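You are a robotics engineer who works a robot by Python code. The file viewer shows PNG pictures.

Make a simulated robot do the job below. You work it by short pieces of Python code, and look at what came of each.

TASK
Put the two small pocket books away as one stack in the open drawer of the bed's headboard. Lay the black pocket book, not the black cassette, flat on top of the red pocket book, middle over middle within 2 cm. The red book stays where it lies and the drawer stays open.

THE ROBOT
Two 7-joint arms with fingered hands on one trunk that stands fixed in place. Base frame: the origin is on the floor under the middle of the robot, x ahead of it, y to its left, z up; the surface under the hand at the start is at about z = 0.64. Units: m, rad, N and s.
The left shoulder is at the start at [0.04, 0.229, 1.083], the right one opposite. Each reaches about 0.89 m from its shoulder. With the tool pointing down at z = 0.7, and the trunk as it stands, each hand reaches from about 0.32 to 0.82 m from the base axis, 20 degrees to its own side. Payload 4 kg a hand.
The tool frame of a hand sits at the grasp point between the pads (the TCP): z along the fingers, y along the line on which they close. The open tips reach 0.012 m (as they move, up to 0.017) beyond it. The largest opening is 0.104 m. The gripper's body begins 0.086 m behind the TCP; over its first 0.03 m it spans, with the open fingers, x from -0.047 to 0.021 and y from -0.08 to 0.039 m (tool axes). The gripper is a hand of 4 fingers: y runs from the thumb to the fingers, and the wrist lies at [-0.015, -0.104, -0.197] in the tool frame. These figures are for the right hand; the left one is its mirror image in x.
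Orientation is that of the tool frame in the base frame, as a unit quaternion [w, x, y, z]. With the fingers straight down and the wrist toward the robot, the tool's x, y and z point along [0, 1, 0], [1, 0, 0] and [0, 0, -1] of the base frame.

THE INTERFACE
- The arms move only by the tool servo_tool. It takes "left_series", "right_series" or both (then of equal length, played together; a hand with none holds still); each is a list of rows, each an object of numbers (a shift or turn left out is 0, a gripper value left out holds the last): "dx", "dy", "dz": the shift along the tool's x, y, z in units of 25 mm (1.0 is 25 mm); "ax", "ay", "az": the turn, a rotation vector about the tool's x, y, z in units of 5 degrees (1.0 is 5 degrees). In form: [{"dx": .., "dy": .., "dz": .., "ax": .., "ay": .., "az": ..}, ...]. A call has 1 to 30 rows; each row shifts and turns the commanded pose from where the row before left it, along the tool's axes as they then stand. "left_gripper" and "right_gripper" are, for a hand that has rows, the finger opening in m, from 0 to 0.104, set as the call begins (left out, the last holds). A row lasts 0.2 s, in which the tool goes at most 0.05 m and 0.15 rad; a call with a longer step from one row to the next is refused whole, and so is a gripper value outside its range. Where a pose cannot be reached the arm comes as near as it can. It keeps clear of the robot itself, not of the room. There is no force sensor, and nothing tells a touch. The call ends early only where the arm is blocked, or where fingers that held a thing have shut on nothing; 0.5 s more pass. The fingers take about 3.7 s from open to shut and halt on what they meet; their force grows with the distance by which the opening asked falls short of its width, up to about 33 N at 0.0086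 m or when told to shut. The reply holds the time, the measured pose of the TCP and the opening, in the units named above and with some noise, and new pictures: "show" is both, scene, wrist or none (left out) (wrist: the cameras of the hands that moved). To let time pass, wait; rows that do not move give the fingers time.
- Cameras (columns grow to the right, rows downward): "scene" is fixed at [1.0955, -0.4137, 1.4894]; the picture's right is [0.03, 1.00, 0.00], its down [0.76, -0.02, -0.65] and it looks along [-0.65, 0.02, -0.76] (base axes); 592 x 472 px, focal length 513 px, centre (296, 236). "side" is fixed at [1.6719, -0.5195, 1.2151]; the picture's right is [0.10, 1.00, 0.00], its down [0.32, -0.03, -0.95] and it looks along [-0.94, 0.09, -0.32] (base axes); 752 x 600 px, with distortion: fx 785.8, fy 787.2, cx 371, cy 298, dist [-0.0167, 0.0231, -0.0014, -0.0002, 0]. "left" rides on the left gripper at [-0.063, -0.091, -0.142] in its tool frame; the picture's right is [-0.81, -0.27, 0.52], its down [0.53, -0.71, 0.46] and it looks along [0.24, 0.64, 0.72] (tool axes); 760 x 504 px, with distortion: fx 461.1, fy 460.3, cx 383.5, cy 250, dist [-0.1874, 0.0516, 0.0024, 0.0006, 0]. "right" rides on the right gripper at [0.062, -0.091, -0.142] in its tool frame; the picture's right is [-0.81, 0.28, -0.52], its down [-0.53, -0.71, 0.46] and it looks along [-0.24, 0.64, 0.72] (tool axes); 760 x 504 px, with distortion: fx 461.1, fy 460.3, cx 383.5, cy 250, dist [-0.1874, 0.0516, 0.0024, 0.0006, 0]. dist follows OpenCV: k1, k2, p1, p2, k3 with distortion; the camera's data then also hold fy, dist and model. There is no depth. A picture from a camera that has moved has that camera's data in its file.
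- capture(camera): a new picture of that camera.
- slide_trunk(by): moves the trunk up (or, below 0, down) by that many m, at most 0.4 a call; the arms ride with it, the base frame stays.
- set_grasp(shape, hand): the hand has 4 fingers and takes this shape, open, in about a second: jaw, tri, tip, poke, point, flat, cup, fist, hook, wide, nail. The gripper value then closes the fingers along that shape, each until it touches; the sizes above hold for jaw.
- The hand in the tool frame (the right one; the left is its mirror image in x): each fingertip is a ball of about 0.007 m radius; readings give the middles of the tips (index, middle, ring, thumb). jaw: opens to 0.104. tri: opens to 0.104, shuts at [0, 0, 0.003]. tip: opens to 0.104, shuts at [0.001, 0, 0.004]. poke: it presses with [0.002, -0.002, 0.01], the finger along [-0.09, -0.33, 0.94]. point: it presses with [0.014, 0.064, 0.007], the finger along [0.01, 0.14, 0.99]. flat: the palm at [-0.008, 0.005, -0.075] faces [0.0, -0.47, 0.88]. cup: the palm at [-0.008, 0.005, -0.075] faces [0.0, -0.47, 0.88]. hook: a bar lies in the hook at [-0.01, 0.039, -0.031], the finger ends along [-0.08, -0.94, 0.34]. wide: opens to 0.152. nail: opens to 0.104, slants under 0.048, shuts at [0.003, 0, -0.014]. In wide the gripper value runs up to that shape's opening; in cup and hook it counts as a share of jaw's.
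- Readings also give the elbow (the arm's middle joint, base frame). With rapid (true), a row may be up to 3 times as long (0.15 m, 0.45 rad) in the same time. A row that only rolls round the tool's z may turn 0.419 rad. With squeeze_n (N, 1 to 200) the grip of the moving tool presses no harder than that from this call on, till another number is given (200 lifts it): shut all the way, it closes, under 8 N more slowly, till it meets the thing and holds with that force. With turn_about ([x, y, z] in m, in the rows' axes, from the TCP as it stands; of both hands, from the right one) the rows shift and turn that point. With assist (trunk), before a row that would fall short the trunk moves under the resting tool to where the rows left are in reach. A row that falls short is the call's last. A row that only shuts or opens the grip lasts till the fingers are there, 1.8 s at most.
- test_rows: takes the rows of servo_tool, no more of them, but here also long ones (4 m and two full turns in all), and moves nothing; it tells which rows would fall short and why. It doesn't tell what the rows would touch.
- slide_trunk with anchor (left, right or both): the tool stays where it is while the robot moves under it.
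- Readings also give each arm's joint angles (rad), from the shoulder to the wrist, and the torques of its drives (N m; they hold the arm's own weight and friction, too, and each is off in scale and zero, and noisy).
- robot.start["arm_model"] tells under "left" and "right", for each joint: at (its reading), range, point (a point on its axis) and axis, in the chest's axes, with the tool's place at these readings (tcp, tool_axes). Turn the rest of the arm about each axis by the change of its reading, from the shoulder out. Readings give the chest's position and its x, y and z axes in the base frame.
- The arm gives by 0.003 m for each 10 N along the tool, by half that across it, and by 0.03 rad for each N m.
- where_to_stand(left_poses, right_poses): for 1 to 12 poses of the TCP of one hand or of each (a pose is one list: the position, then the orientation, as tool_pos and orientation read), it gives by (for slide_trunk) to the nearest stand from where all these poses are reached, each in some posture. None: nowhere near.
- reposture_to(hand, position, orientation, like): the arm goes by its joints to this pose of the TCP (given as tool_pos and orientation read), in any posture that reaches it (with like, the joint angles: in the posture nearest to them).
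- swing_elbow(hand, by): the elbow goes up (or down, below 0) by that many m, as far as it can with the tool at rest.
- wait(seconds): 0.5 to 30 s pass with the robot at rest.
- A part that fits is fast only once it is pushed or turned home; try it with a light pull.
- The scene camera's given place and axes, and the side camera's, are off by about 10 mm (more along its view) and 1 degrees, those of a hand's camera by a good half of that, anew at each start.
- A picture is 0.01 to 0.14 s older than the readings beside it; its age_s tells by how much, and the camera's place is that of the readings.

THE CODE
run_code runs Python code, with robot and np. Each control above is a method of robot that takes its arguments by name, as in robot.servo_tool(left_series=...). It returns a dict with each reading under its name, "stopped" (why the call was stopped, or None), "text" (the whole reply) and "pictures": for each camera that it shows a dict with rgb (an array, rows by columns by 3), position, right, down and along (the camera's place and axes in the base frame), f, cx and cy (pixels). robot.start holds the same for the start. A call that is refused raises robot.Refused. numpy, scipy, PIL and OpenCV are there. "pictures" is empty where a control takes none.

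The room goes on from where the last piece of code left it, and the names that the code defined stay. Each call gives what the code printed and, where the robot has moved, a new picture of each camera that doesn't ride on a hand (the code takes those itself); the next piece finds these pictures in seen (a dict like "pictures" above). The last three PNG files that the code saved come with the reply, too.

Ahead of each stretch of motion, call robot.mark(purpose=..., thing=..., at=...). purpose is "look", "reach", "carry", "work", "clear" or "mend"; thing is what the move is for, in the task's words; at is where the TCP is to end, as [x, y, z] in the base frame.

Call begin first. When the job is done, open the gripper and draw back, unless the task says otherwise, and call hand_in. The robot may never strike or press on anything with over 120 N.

Request:
begin()

```text
The code runs in /workdir/runs/start0.
time: 0.0
left_tool_pos: [0.4537, -0.0196, 0.9897]
left_orientation: [0.0, 0.708, 0.707, 0.0]
left_grip_width: 0.1037
left_shape: jaw
left_fingertips: [[-0.0059, 0.0579, 0.0031], [0.0115, 0.0583, 0.0037], [0.0281, 0.0602, 0.0001], [-0.0003, -0.0586, 0.0021]]
left_joint angles: [1.721, 0.309, -1.368, 2.072, 1.154, -1.824, 1.656]
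left_joint torques: [15.99, -1.12, 9.62, -0.11, -0.66, -0.1, -0.2]
left_elbow: [0.375, 0.3075, 1.1413]
right_tool_pos: [0.4206, -0.4663, 1.0068]
right_orientation: [0.0, 0.71, 0.705, -0.001]
right_grip_width: 0.1036
right_shape: jaw
right_fingertips: [[0.0062, 0.0591, 0.0037], [-0.011, 0.0596, 0.004], [-0.0289, 0.0597, 0.0], [0.0003, -0.0591, 0.0019]]
right_joint angles: [0.148, 1.258, 0.524, 2.098, 1.326, -1.702, 0.361]
right_joint torques: [7.38, 15.03, 6.86, 0.82, -0.29, 0.62, 0.01]
right_elbow: [0.08, -0.5612, 0.9949]
trunk travel left (down, up): [-0.288, 0.219]
chest position: [0.0143, -0.0007, 1.0828]
chest axes: [[0.9999, -0.0002, -0.0134], [0.0002, 1.0, 0.0], [0.0134, 0.0, 0.9999]]
at 0 s; pictures: scene, side
```

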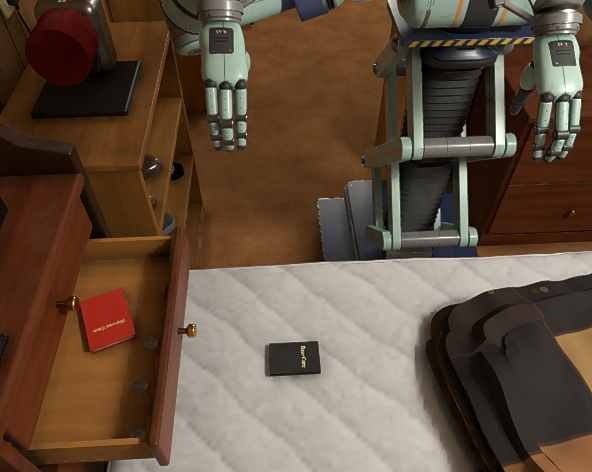

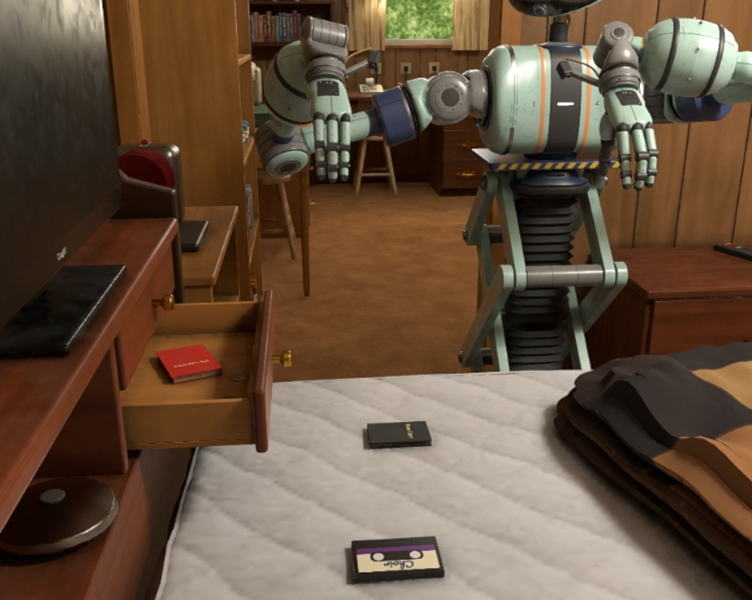

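```python
from PIL import Image
import cv2
print(robot.start.keys())
P={}
for c in ['scene','side','left','right']:
    r=robot.capture(camera=c)
    p=r['pictures'][c]; P[c]=p
    print(c,{k:v for k,v in p.items() if k!='rgb'})
    Image.fromarray(p['rgb']).save(f'{c}0.png')
print(robot.start['arm_model'])
def crop(p,box,s,name):
    im=Image.fromarray(p['rgb']).crop(box); im=im.resize((im.width*s,im.height*s),Image.BICUBIC); im.save(name)
crop(P['scene'],(0,200,340,472),4,'a.png')
```

```text
dict_keys(['stopped', 'text', 'time', 'left_tool_pos', 'left_orientation', 'left_grip_width', 'left_shape', 'left_fingertips', 'left_joint angles', 'left_joint torques', 'left_elbow', 'right_tool_pos', 'right_orientation', 'right_grip_width', 'right_shape', 'right_fingertips', 'right_joint angles', 'right_joint torques', 'right_elbow', 'trunk travel left (down, up)', 'chest position', 'chest axes', 'pictures', 'arm_model'])
scene {'position': array([ 1.0955, -0.4137,  1.4894]), 'right': array([0.0325, 0.9995, 0.    ]), 'down': array([ 0.7568, -0.0246, -0.6532]), 'along': array([-0.6529,  0.0212, -0.7572]), 'f': 513.0, 'cx': 296.0, 'cy': 236.0, 'age_s': 0.019}
side {'position': array([ 1.6719, -0.5195,  1.2151]), 'right': array([0.0962, 0.9954, 0.    ]), 'down': array([ 0.3202, -0.0309, -0.9468]), 'along': array([-0.9425,  0.0911, -0.3217]), 'f': 785.8, 'cx': 371.0, 'cy': 298.0, 'fy': 787.2, 'dist': array([-0.0167,  0.0231, -0.0014, -0.0002,  0.    ]), 'model': 'radial', 'age_s': 0.021}
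left {'position': array([ 0.3631, -0.0823,  1.1303]), 'right': array([-0.2773, -0.81  , -0.5167]), 'down': array([-0.7129,  0.534 , -0.4545]), 'along': array([ 0.644 ,  0.2424, -0.7256]), 'f': 461.1, 'cx': 383.5, 'cy': 250.0, 'fy': 460.3, 'dist': array([-0.1874,  0.0516,  0.0024,  0.0006,  0.    ]), 'model': 'radial', 'age_s': 0.03}
right {'position': array([ 0.33  , -0.4036,  1.1502]), 'right': array([ 0.2702, -0.8117,  0.5178]), 'down': array([-0.7177, -0.5284, -0.4537]), 'along': array([ 0.6418, -0.2491, -0.7253]), 'f': 461.1, 'cx': 383.5, 'cy': 250.0, 'fy': 460.3, 'dist': array([-0.1874,  0.0516,  0.0024,  0.0006,  0.    ]), 'model': 'radial', 'age_s': 0.036}
{'left': {'at': [1.72107, 0.30927, -1.36781, 2.07136, 1.15349, -1.82335, 1.65702], 'range': [[-1.15192, 2.96706], [-0.40143, 2.56563], [-2.56563, 2.56563], [0.03491, 2.51327], [-2.86234, 2.86234], [-2.00713, 2.00713], [-3.00197, 3.00197]], 'point': [[0.0255, 0.158, 0.0007], [0.0255, 0.2289, 0.0007], [0.1226, 0.2604, 0.0167], [0.3572, 0.3054, 0.0617], [0.3637, 0.2025, 0.0839], [0.3161, -0.0044, 0.1145], [0.3504, -0.0044, 0.0715]], 'axis': [[0.0, -1.0, 0.0], [-0.163, 0.0, 0.9866], [-0.9398, -0.3043, -0.1552], [0.2202, -0.1921, -0.9564], [0.2218, 0.9646, -0.1427], [-0.7791, 0.0874, -0.6208], [-0.6232, 0.0, 0.7821]], 'slides': [False, False, False, False, False, False, False], 'tcp': [0.4258, -0.0193, -0.0799], 'tool_axes': [[0.0009, 1.0, 0.0008], [0.9996, -0.0009, 0.027], [0.027, 0.0007, -0.9996]]}, 'right': {'at': [0.14783, 1.25891, 0.5229, 2.09754, 1.32662, -1.701, 0.36041], 'range': [[-1.15192, 2.96706], [-0.40143, 2.56563], [-2.56563, 2.56563], [0.03491, 2.51327], [-2.86234, 2.86234], [-2.00713, 2.00713], [-3.00197, 3.00197]], 'point': [[0.0254, -0.1579, 0.0007], [0.0254, -0.2289, 0.0007], [0.0305, -0.3272, -0.0306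], [0.0661, -0.5614, -0.0851], [0.1448, -0.5539, -0.0153], [0.2839, -0.4796, 0.1302], [0.3181, -0.4799, 0.0871]], 'axis': [[0.0, -1.0, 0.0], [-0.987, 0.0, -0.1606], [0.0493, -0.9518, -0.3028], [-0.6254, -0.2658, 0.7336], [0.6484, 0.346, 0.6781], [0.27, -0.9373, 0.2202], [0.6216, -0.0049, -0.7833]], 'slides': [False, False, False, False, False, False, False], 'tcp': [0.3933, -0.4656, -0.0644], 'tool_axes': [[0.0067, 1.0, -0.001], [0.9997, -0.0067, 0.0251], [0.0251, -0.0012, -0.9997]]}}
at 0 s; pictures: left0.png, right0.png, a.png
```

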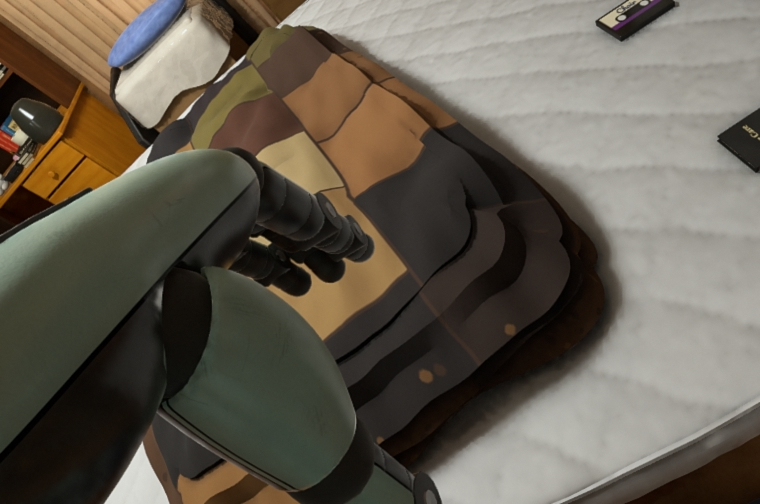

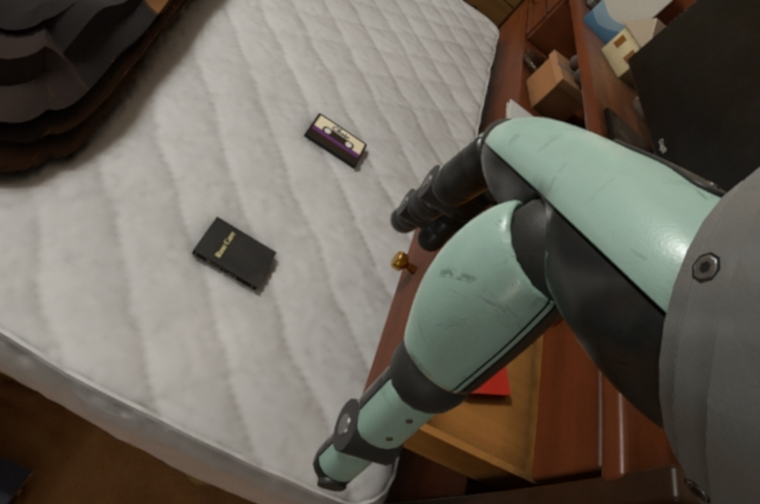

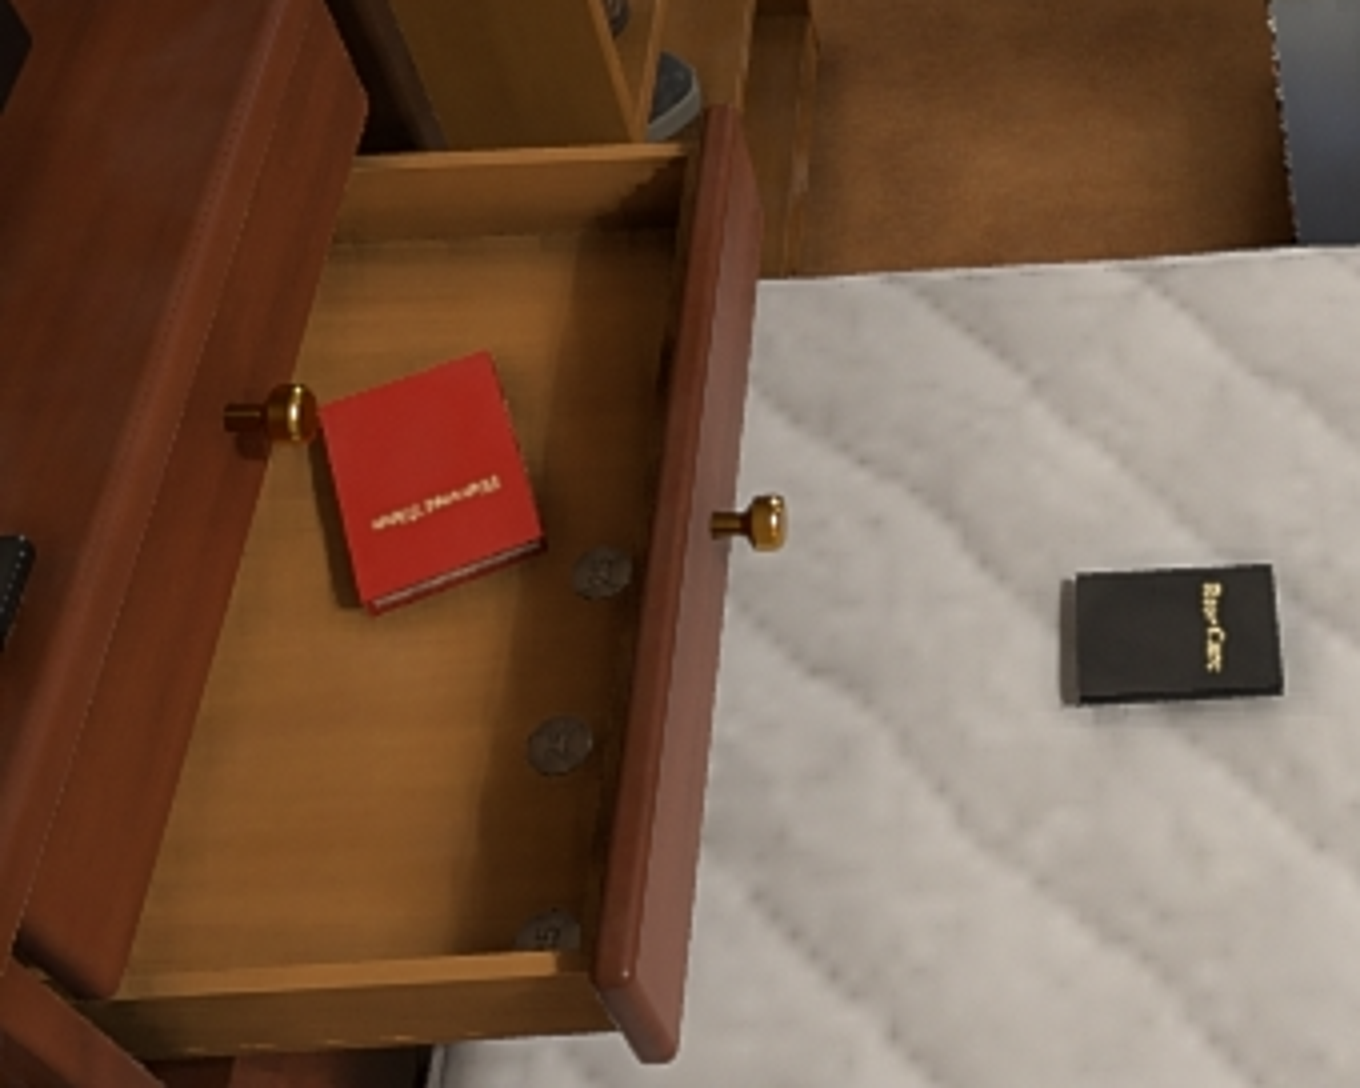

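```python
crop(P['side'],(80,200,320,480),5,'a.png')
def multi(items,name):
    ims=[]
    for p,box,s in items:
        im=Image.fromarray(p['rgb']).crop(box); ims.append(im.resize((im.width*s,im.height*s),Image.BICUBIC))
    W=sum(i.width for i in ims);H=max(i.height for i in ims)
    o=Image.new('RGB',(W,H));x=0
    for i in ims:o.paste(i,(x,0));x+=i.width
    o.save(name)
def bright(p,g=0.6):
    q=dict(p);q['rgb']=(255*(p['rgb']/255.)**g).astype(np.uint8);return q
multi([(bright(P['scene']),(255,325,335,395),10),(bright(P['side']),(355,400,445,470),10)],'b.png')
multi([(bright(P['right']),(185,205,285,305),9),(bright(P['left']),(700,90,760,190),9)],'c.png')
```

```text
at 0 s; pictures: a.png, b.png, c.png
```

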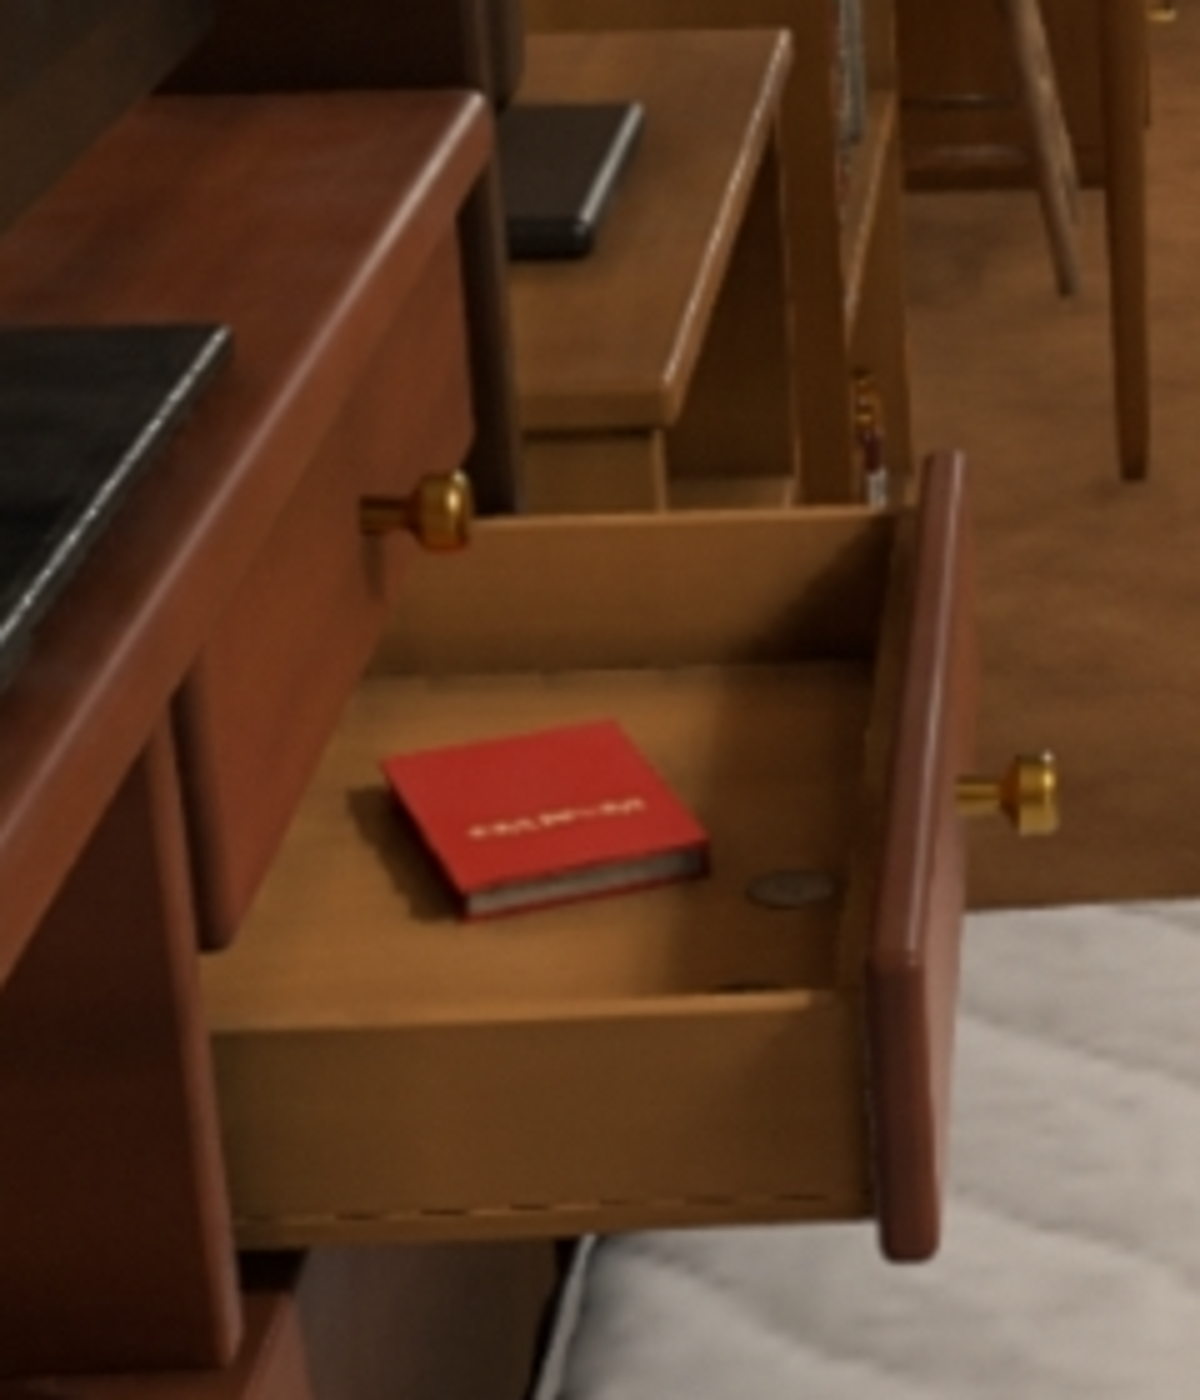

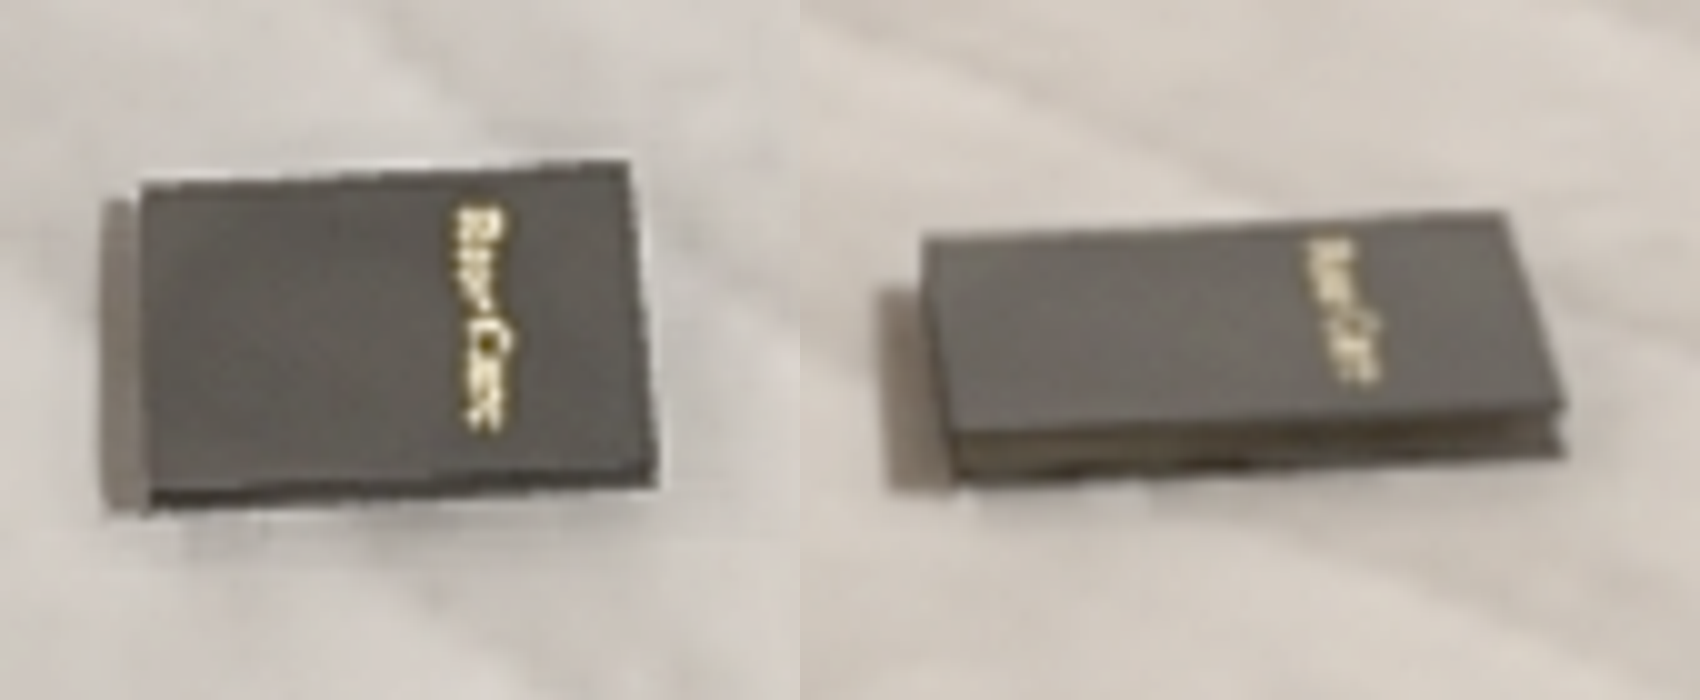

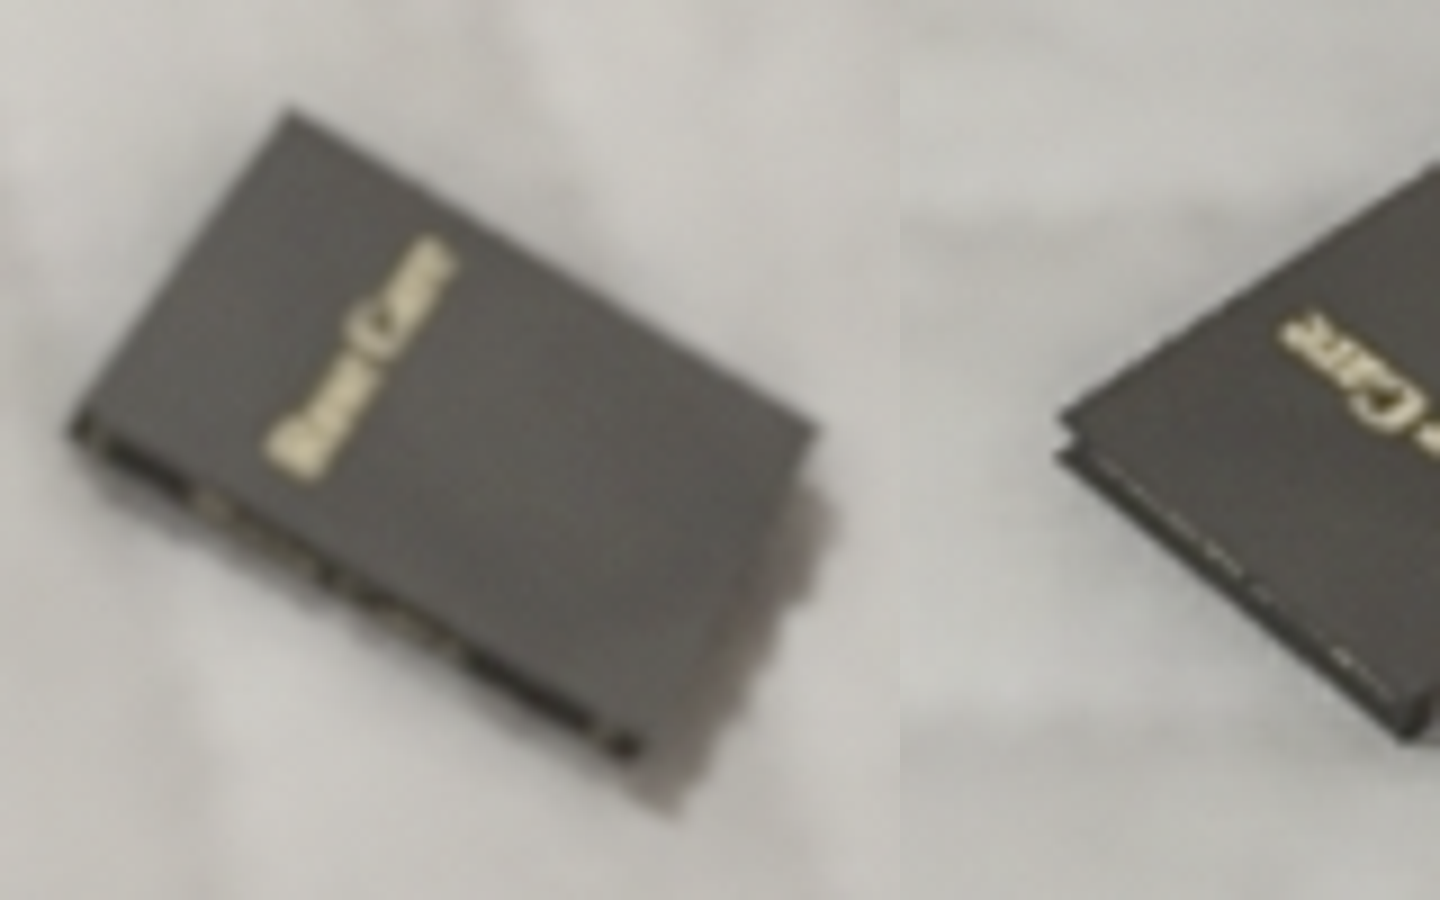

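```python
multi([(bright(P['scene']),(195,95,265,165),10),(bright(P['scene']),(500,80,592,175),9)],'a.png')
multi([(bright(P['side']),(300,130,370,200),10),(bright(P['side']),(600,130,670,200),10)],'b.png')
multi([(bright(P['side']),(340,525,455,595),6),(bright(P['right']),(295,105,375,175),6),(bright(P['left']),(590,0,690,50),6)],'c.png')
```

```text
at 0 s; pictures: a.png, b.png, c.png
```

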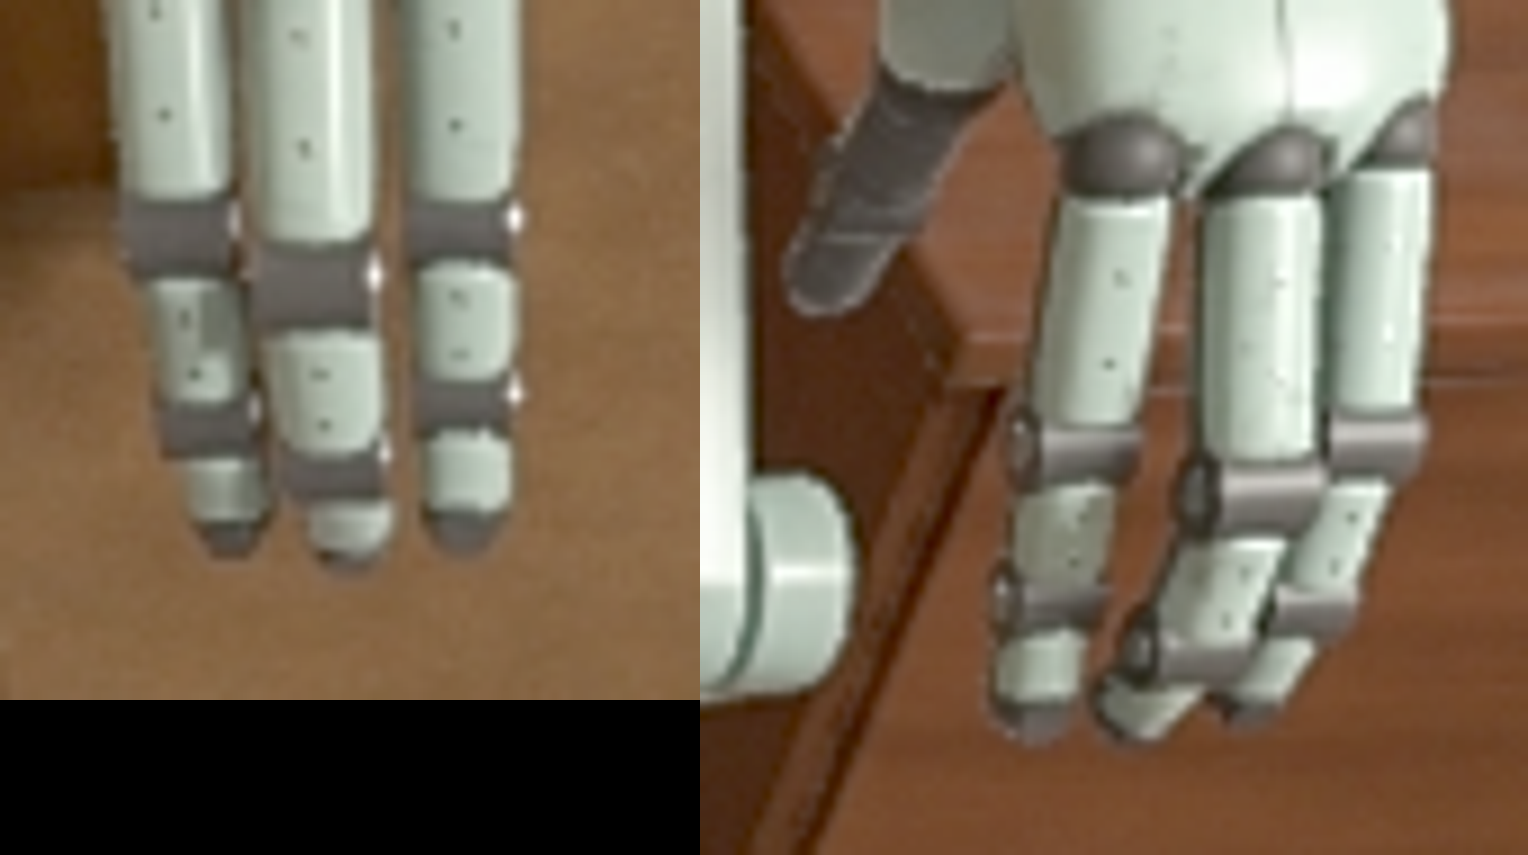

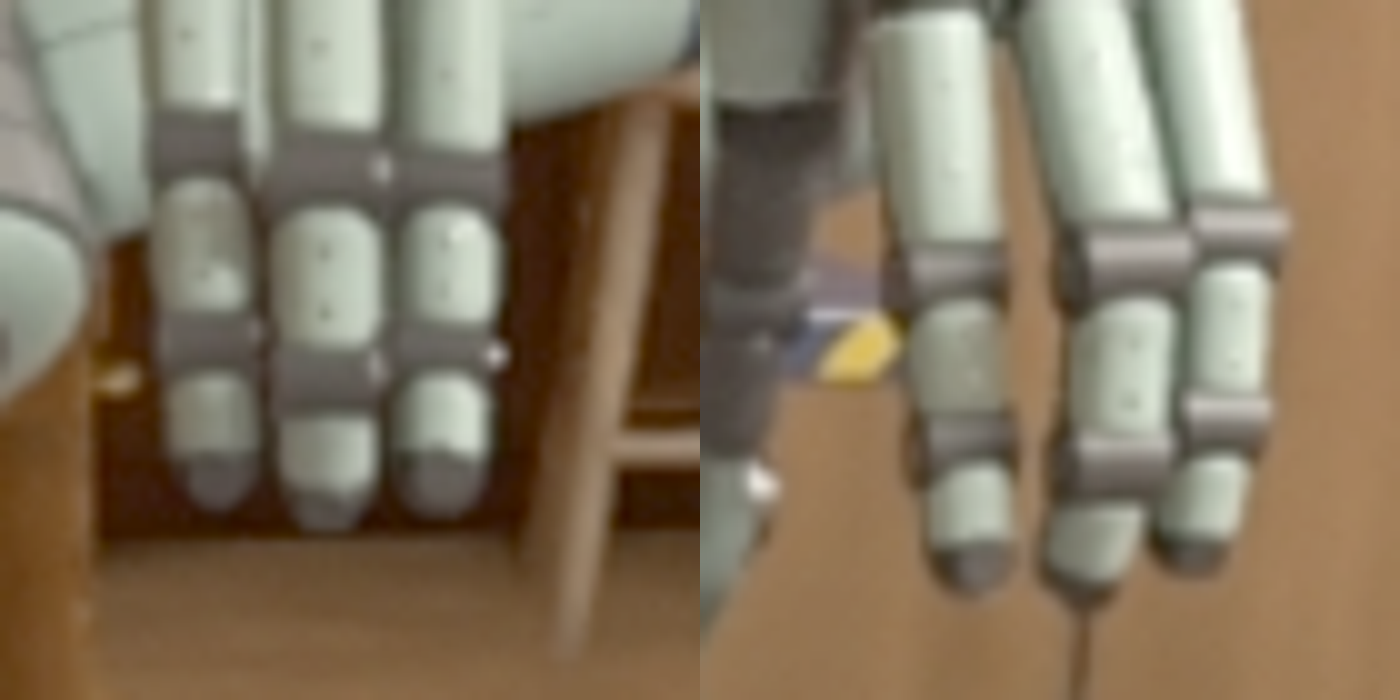

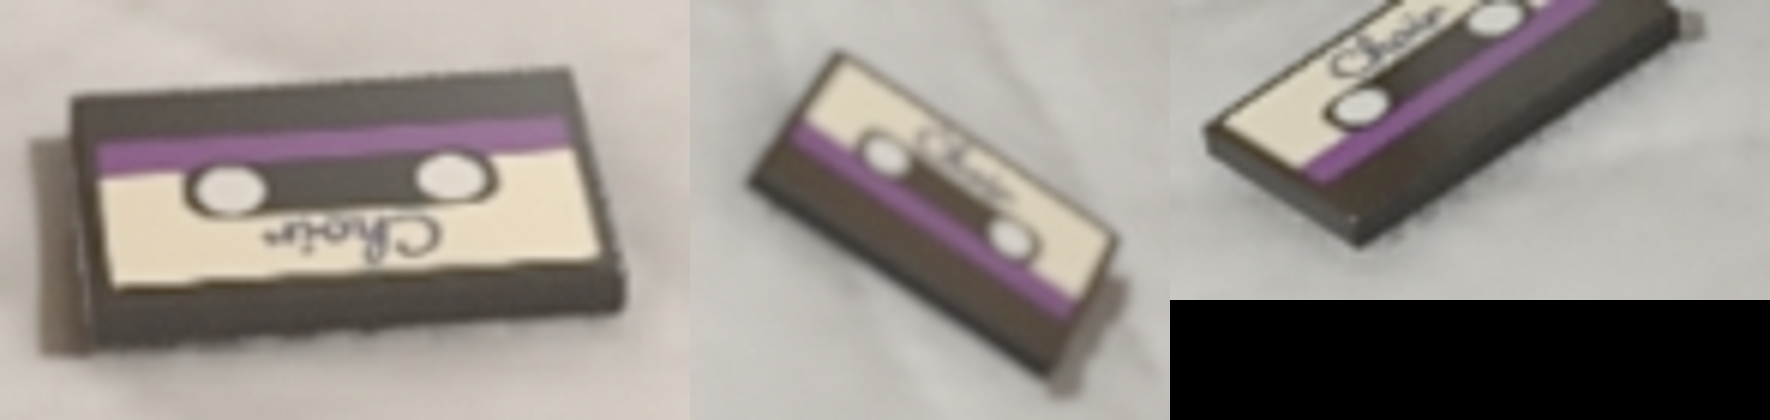

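```python
multi([(bright(P['right']),(350,230,680,504),4)],'a.png')
multi([(bright(P['scene']),(50,275,150,365),9),(bright(P['side']),(145,325,235,395),9)],'b.png')
```

```text
at 0 s; pictures: a.png, b.png
```

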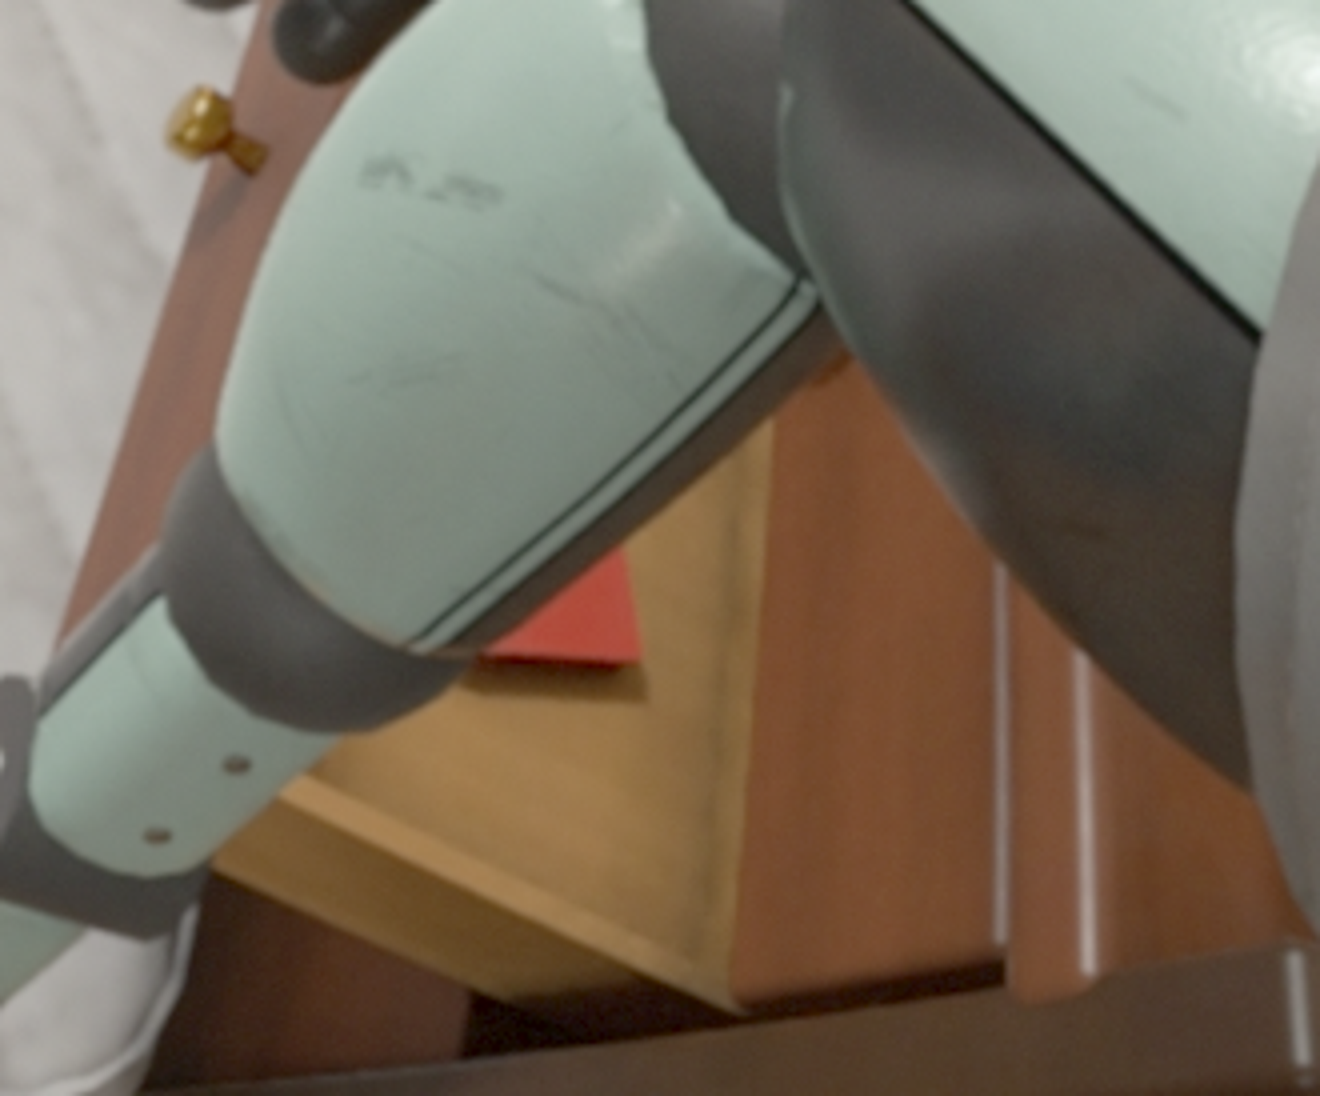

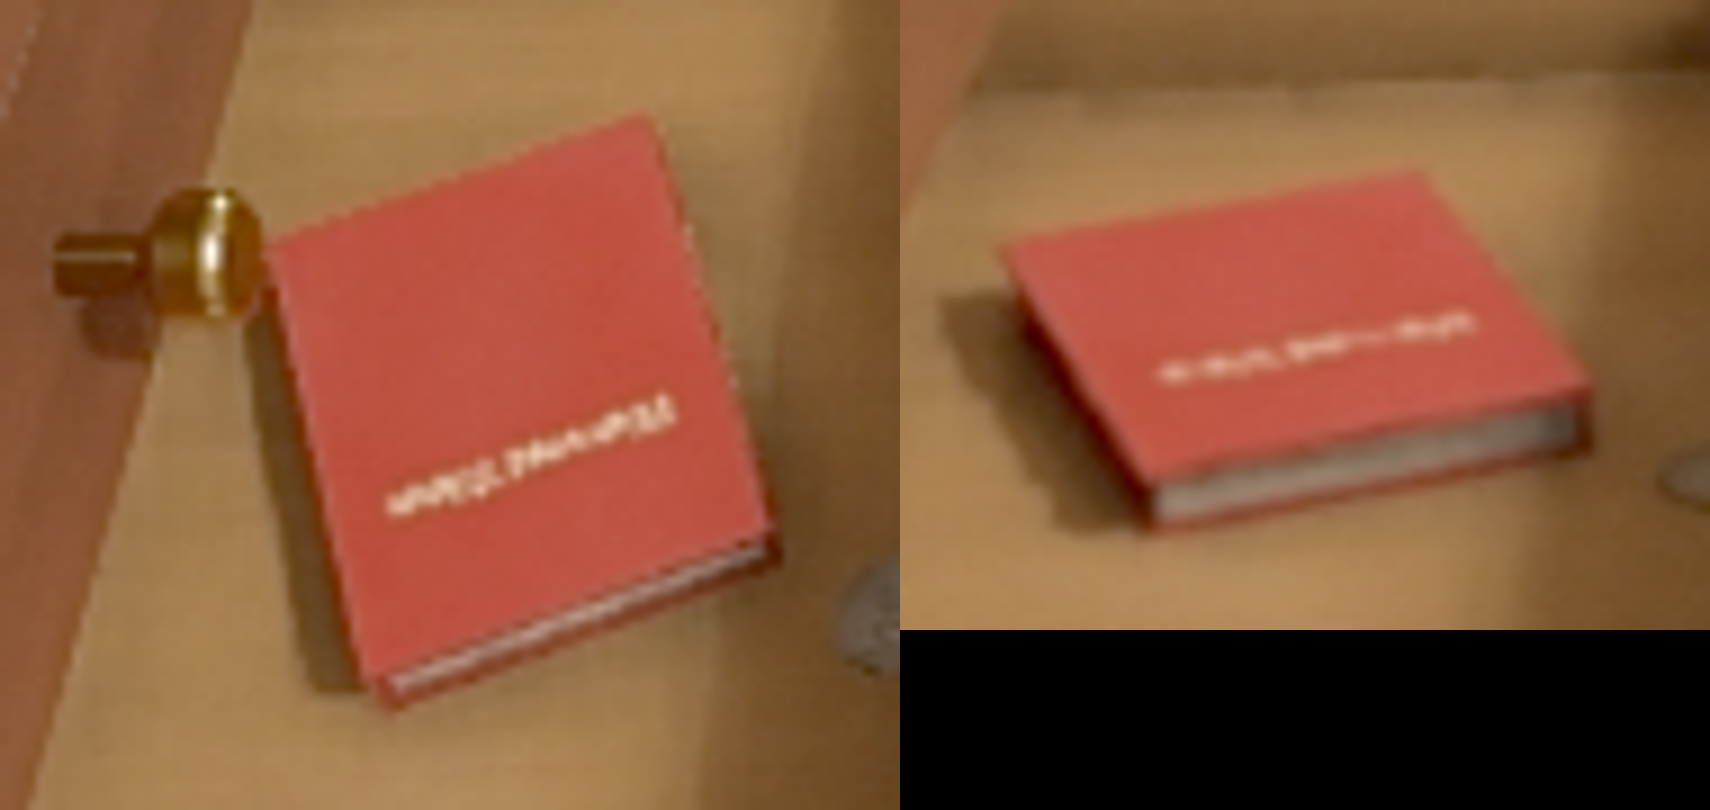

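```python
from scipy.spatial.transform import Rotation as Rot
from scipy.optimize import least_squares
np.set_printoptions(precision=4,suppress=True,linewidth=150)
def q2R(q): return Rot.from_quat([q[1],q[2],q[3],q[0]]).as_matrix()
def R2q(R):
    q=Rot.from_matrix(R).as_quat(); return [float(q[3]),float(q[0]),float(q[1]),float(q[2])]
def campose(p,d=None):
    R=np.array([p['right'],p['down'],p['along']]).T
    U,_,V=np.linalg.svd(R);R=U@V
    t=np.array(p['position'],float)
    if d is not None:
        t=t+R@d[:3]; R=R@Rot.from_rotvec(d[3:]).as_matrix()
    return R,t
def proj(p,X,d=None):
    R,t=campose(p,d); c=(np.atleast_2d(X)-t)@R
    x=c[:,0]/c[:,2];y=c[:,1]/c[:,2]
    if 'dist' in p:
        k1,k2,p1,p2,k3=p['dist'];r2=x*x+y*y;g=1+k1*r2+k2*r2*r2+k3*r2**3
        x,y=x*g+2*p1*x*y+p2*(r2+2*x*x),y*g+p1*(r2+2*y*y)+2*p2*x*y
    return np.stack([p['f']*x+p['cx'],p.get('fy',p['f'])*y+p['cy']],1)
def ray(p,uv,d=None):
    R,t=campose(p,d)
    K=np.array([[p['f'],0,p['cx']],[0,p.get('fy',p['f']),p['cy']],[0,0,1]])
    n=cv2.undistortPointsIter(np.array([[uv]],float),K,np.array(p.get('dist',np.zeros(5)),float),None,None,(3,100,1e-9))[0,0] if hasattr(cv2,'undistortPointsIter') else cv2.undistortPoints(np.array([[uv]],float),K,np.array(p.get('dist',np.zeros(5)),float))[0,0]
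    v=R@np.array([n[0],n[1],1]);return t,v/np.linalg.norm(v)
def onz(p,uv,z,d=None):
    t,v=ray(p,uv,d);return t+v*(z-t[2])/v[2]
def tri(rays):
    A=np.zeros((3,3));b=np.zeros(3)
    for t,v in rays:
        M=np.eye(3)-np.outer(v,v);A+=M;b+=M@t
    return np.linalg.solve(A,b)
S=robot.start
def tips(r,h): return np.array(r[h+'_fingertips'])@q2R(r[h+'_orientation']).T+np.array(r[h+'_tool_pos'])
for h in ['right','left']:
    for c in ['scene','side',h]:
        print(h,c,proj(P[c],tips(S,h)).round(1).tolist())
multi([(bright(P['right']),(375,175,465,265),8),(bright(P['right']),(295,414,385,504),8)],'a.png')
multi([(bright(P['left']),(260,205,390,305),7),(bright(P['left']),(380,434,470,504),7)],'b.png')
```

```text
right scene [[251.5, 137.9], [240.0, 138.4], [227.7, 136.5], [250.0, 91.6]]
right side [[334.2, 177.8], [323.0, 178.2], [311.1, 175.8], [327.5, 164.1]]
right right [[405.7, 227.5], [434.1, 246.6], [467.6, 262.3], [332.7, 486.2]]
left scene [[541.8, 154.1], [553.2, 154.3], [565.5, 153.1], [521.0, 107.4]]
left side [[617.0, 187.3], [627.9, 187.5], [639.0, 185.3], [593.3, 173.7]]
left left [[355.8, 227.9], [327.2, 247.9], [295.3, 260.0], [428.4, 487.2]]
at 0 s; pictures: a.png, b.png
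```

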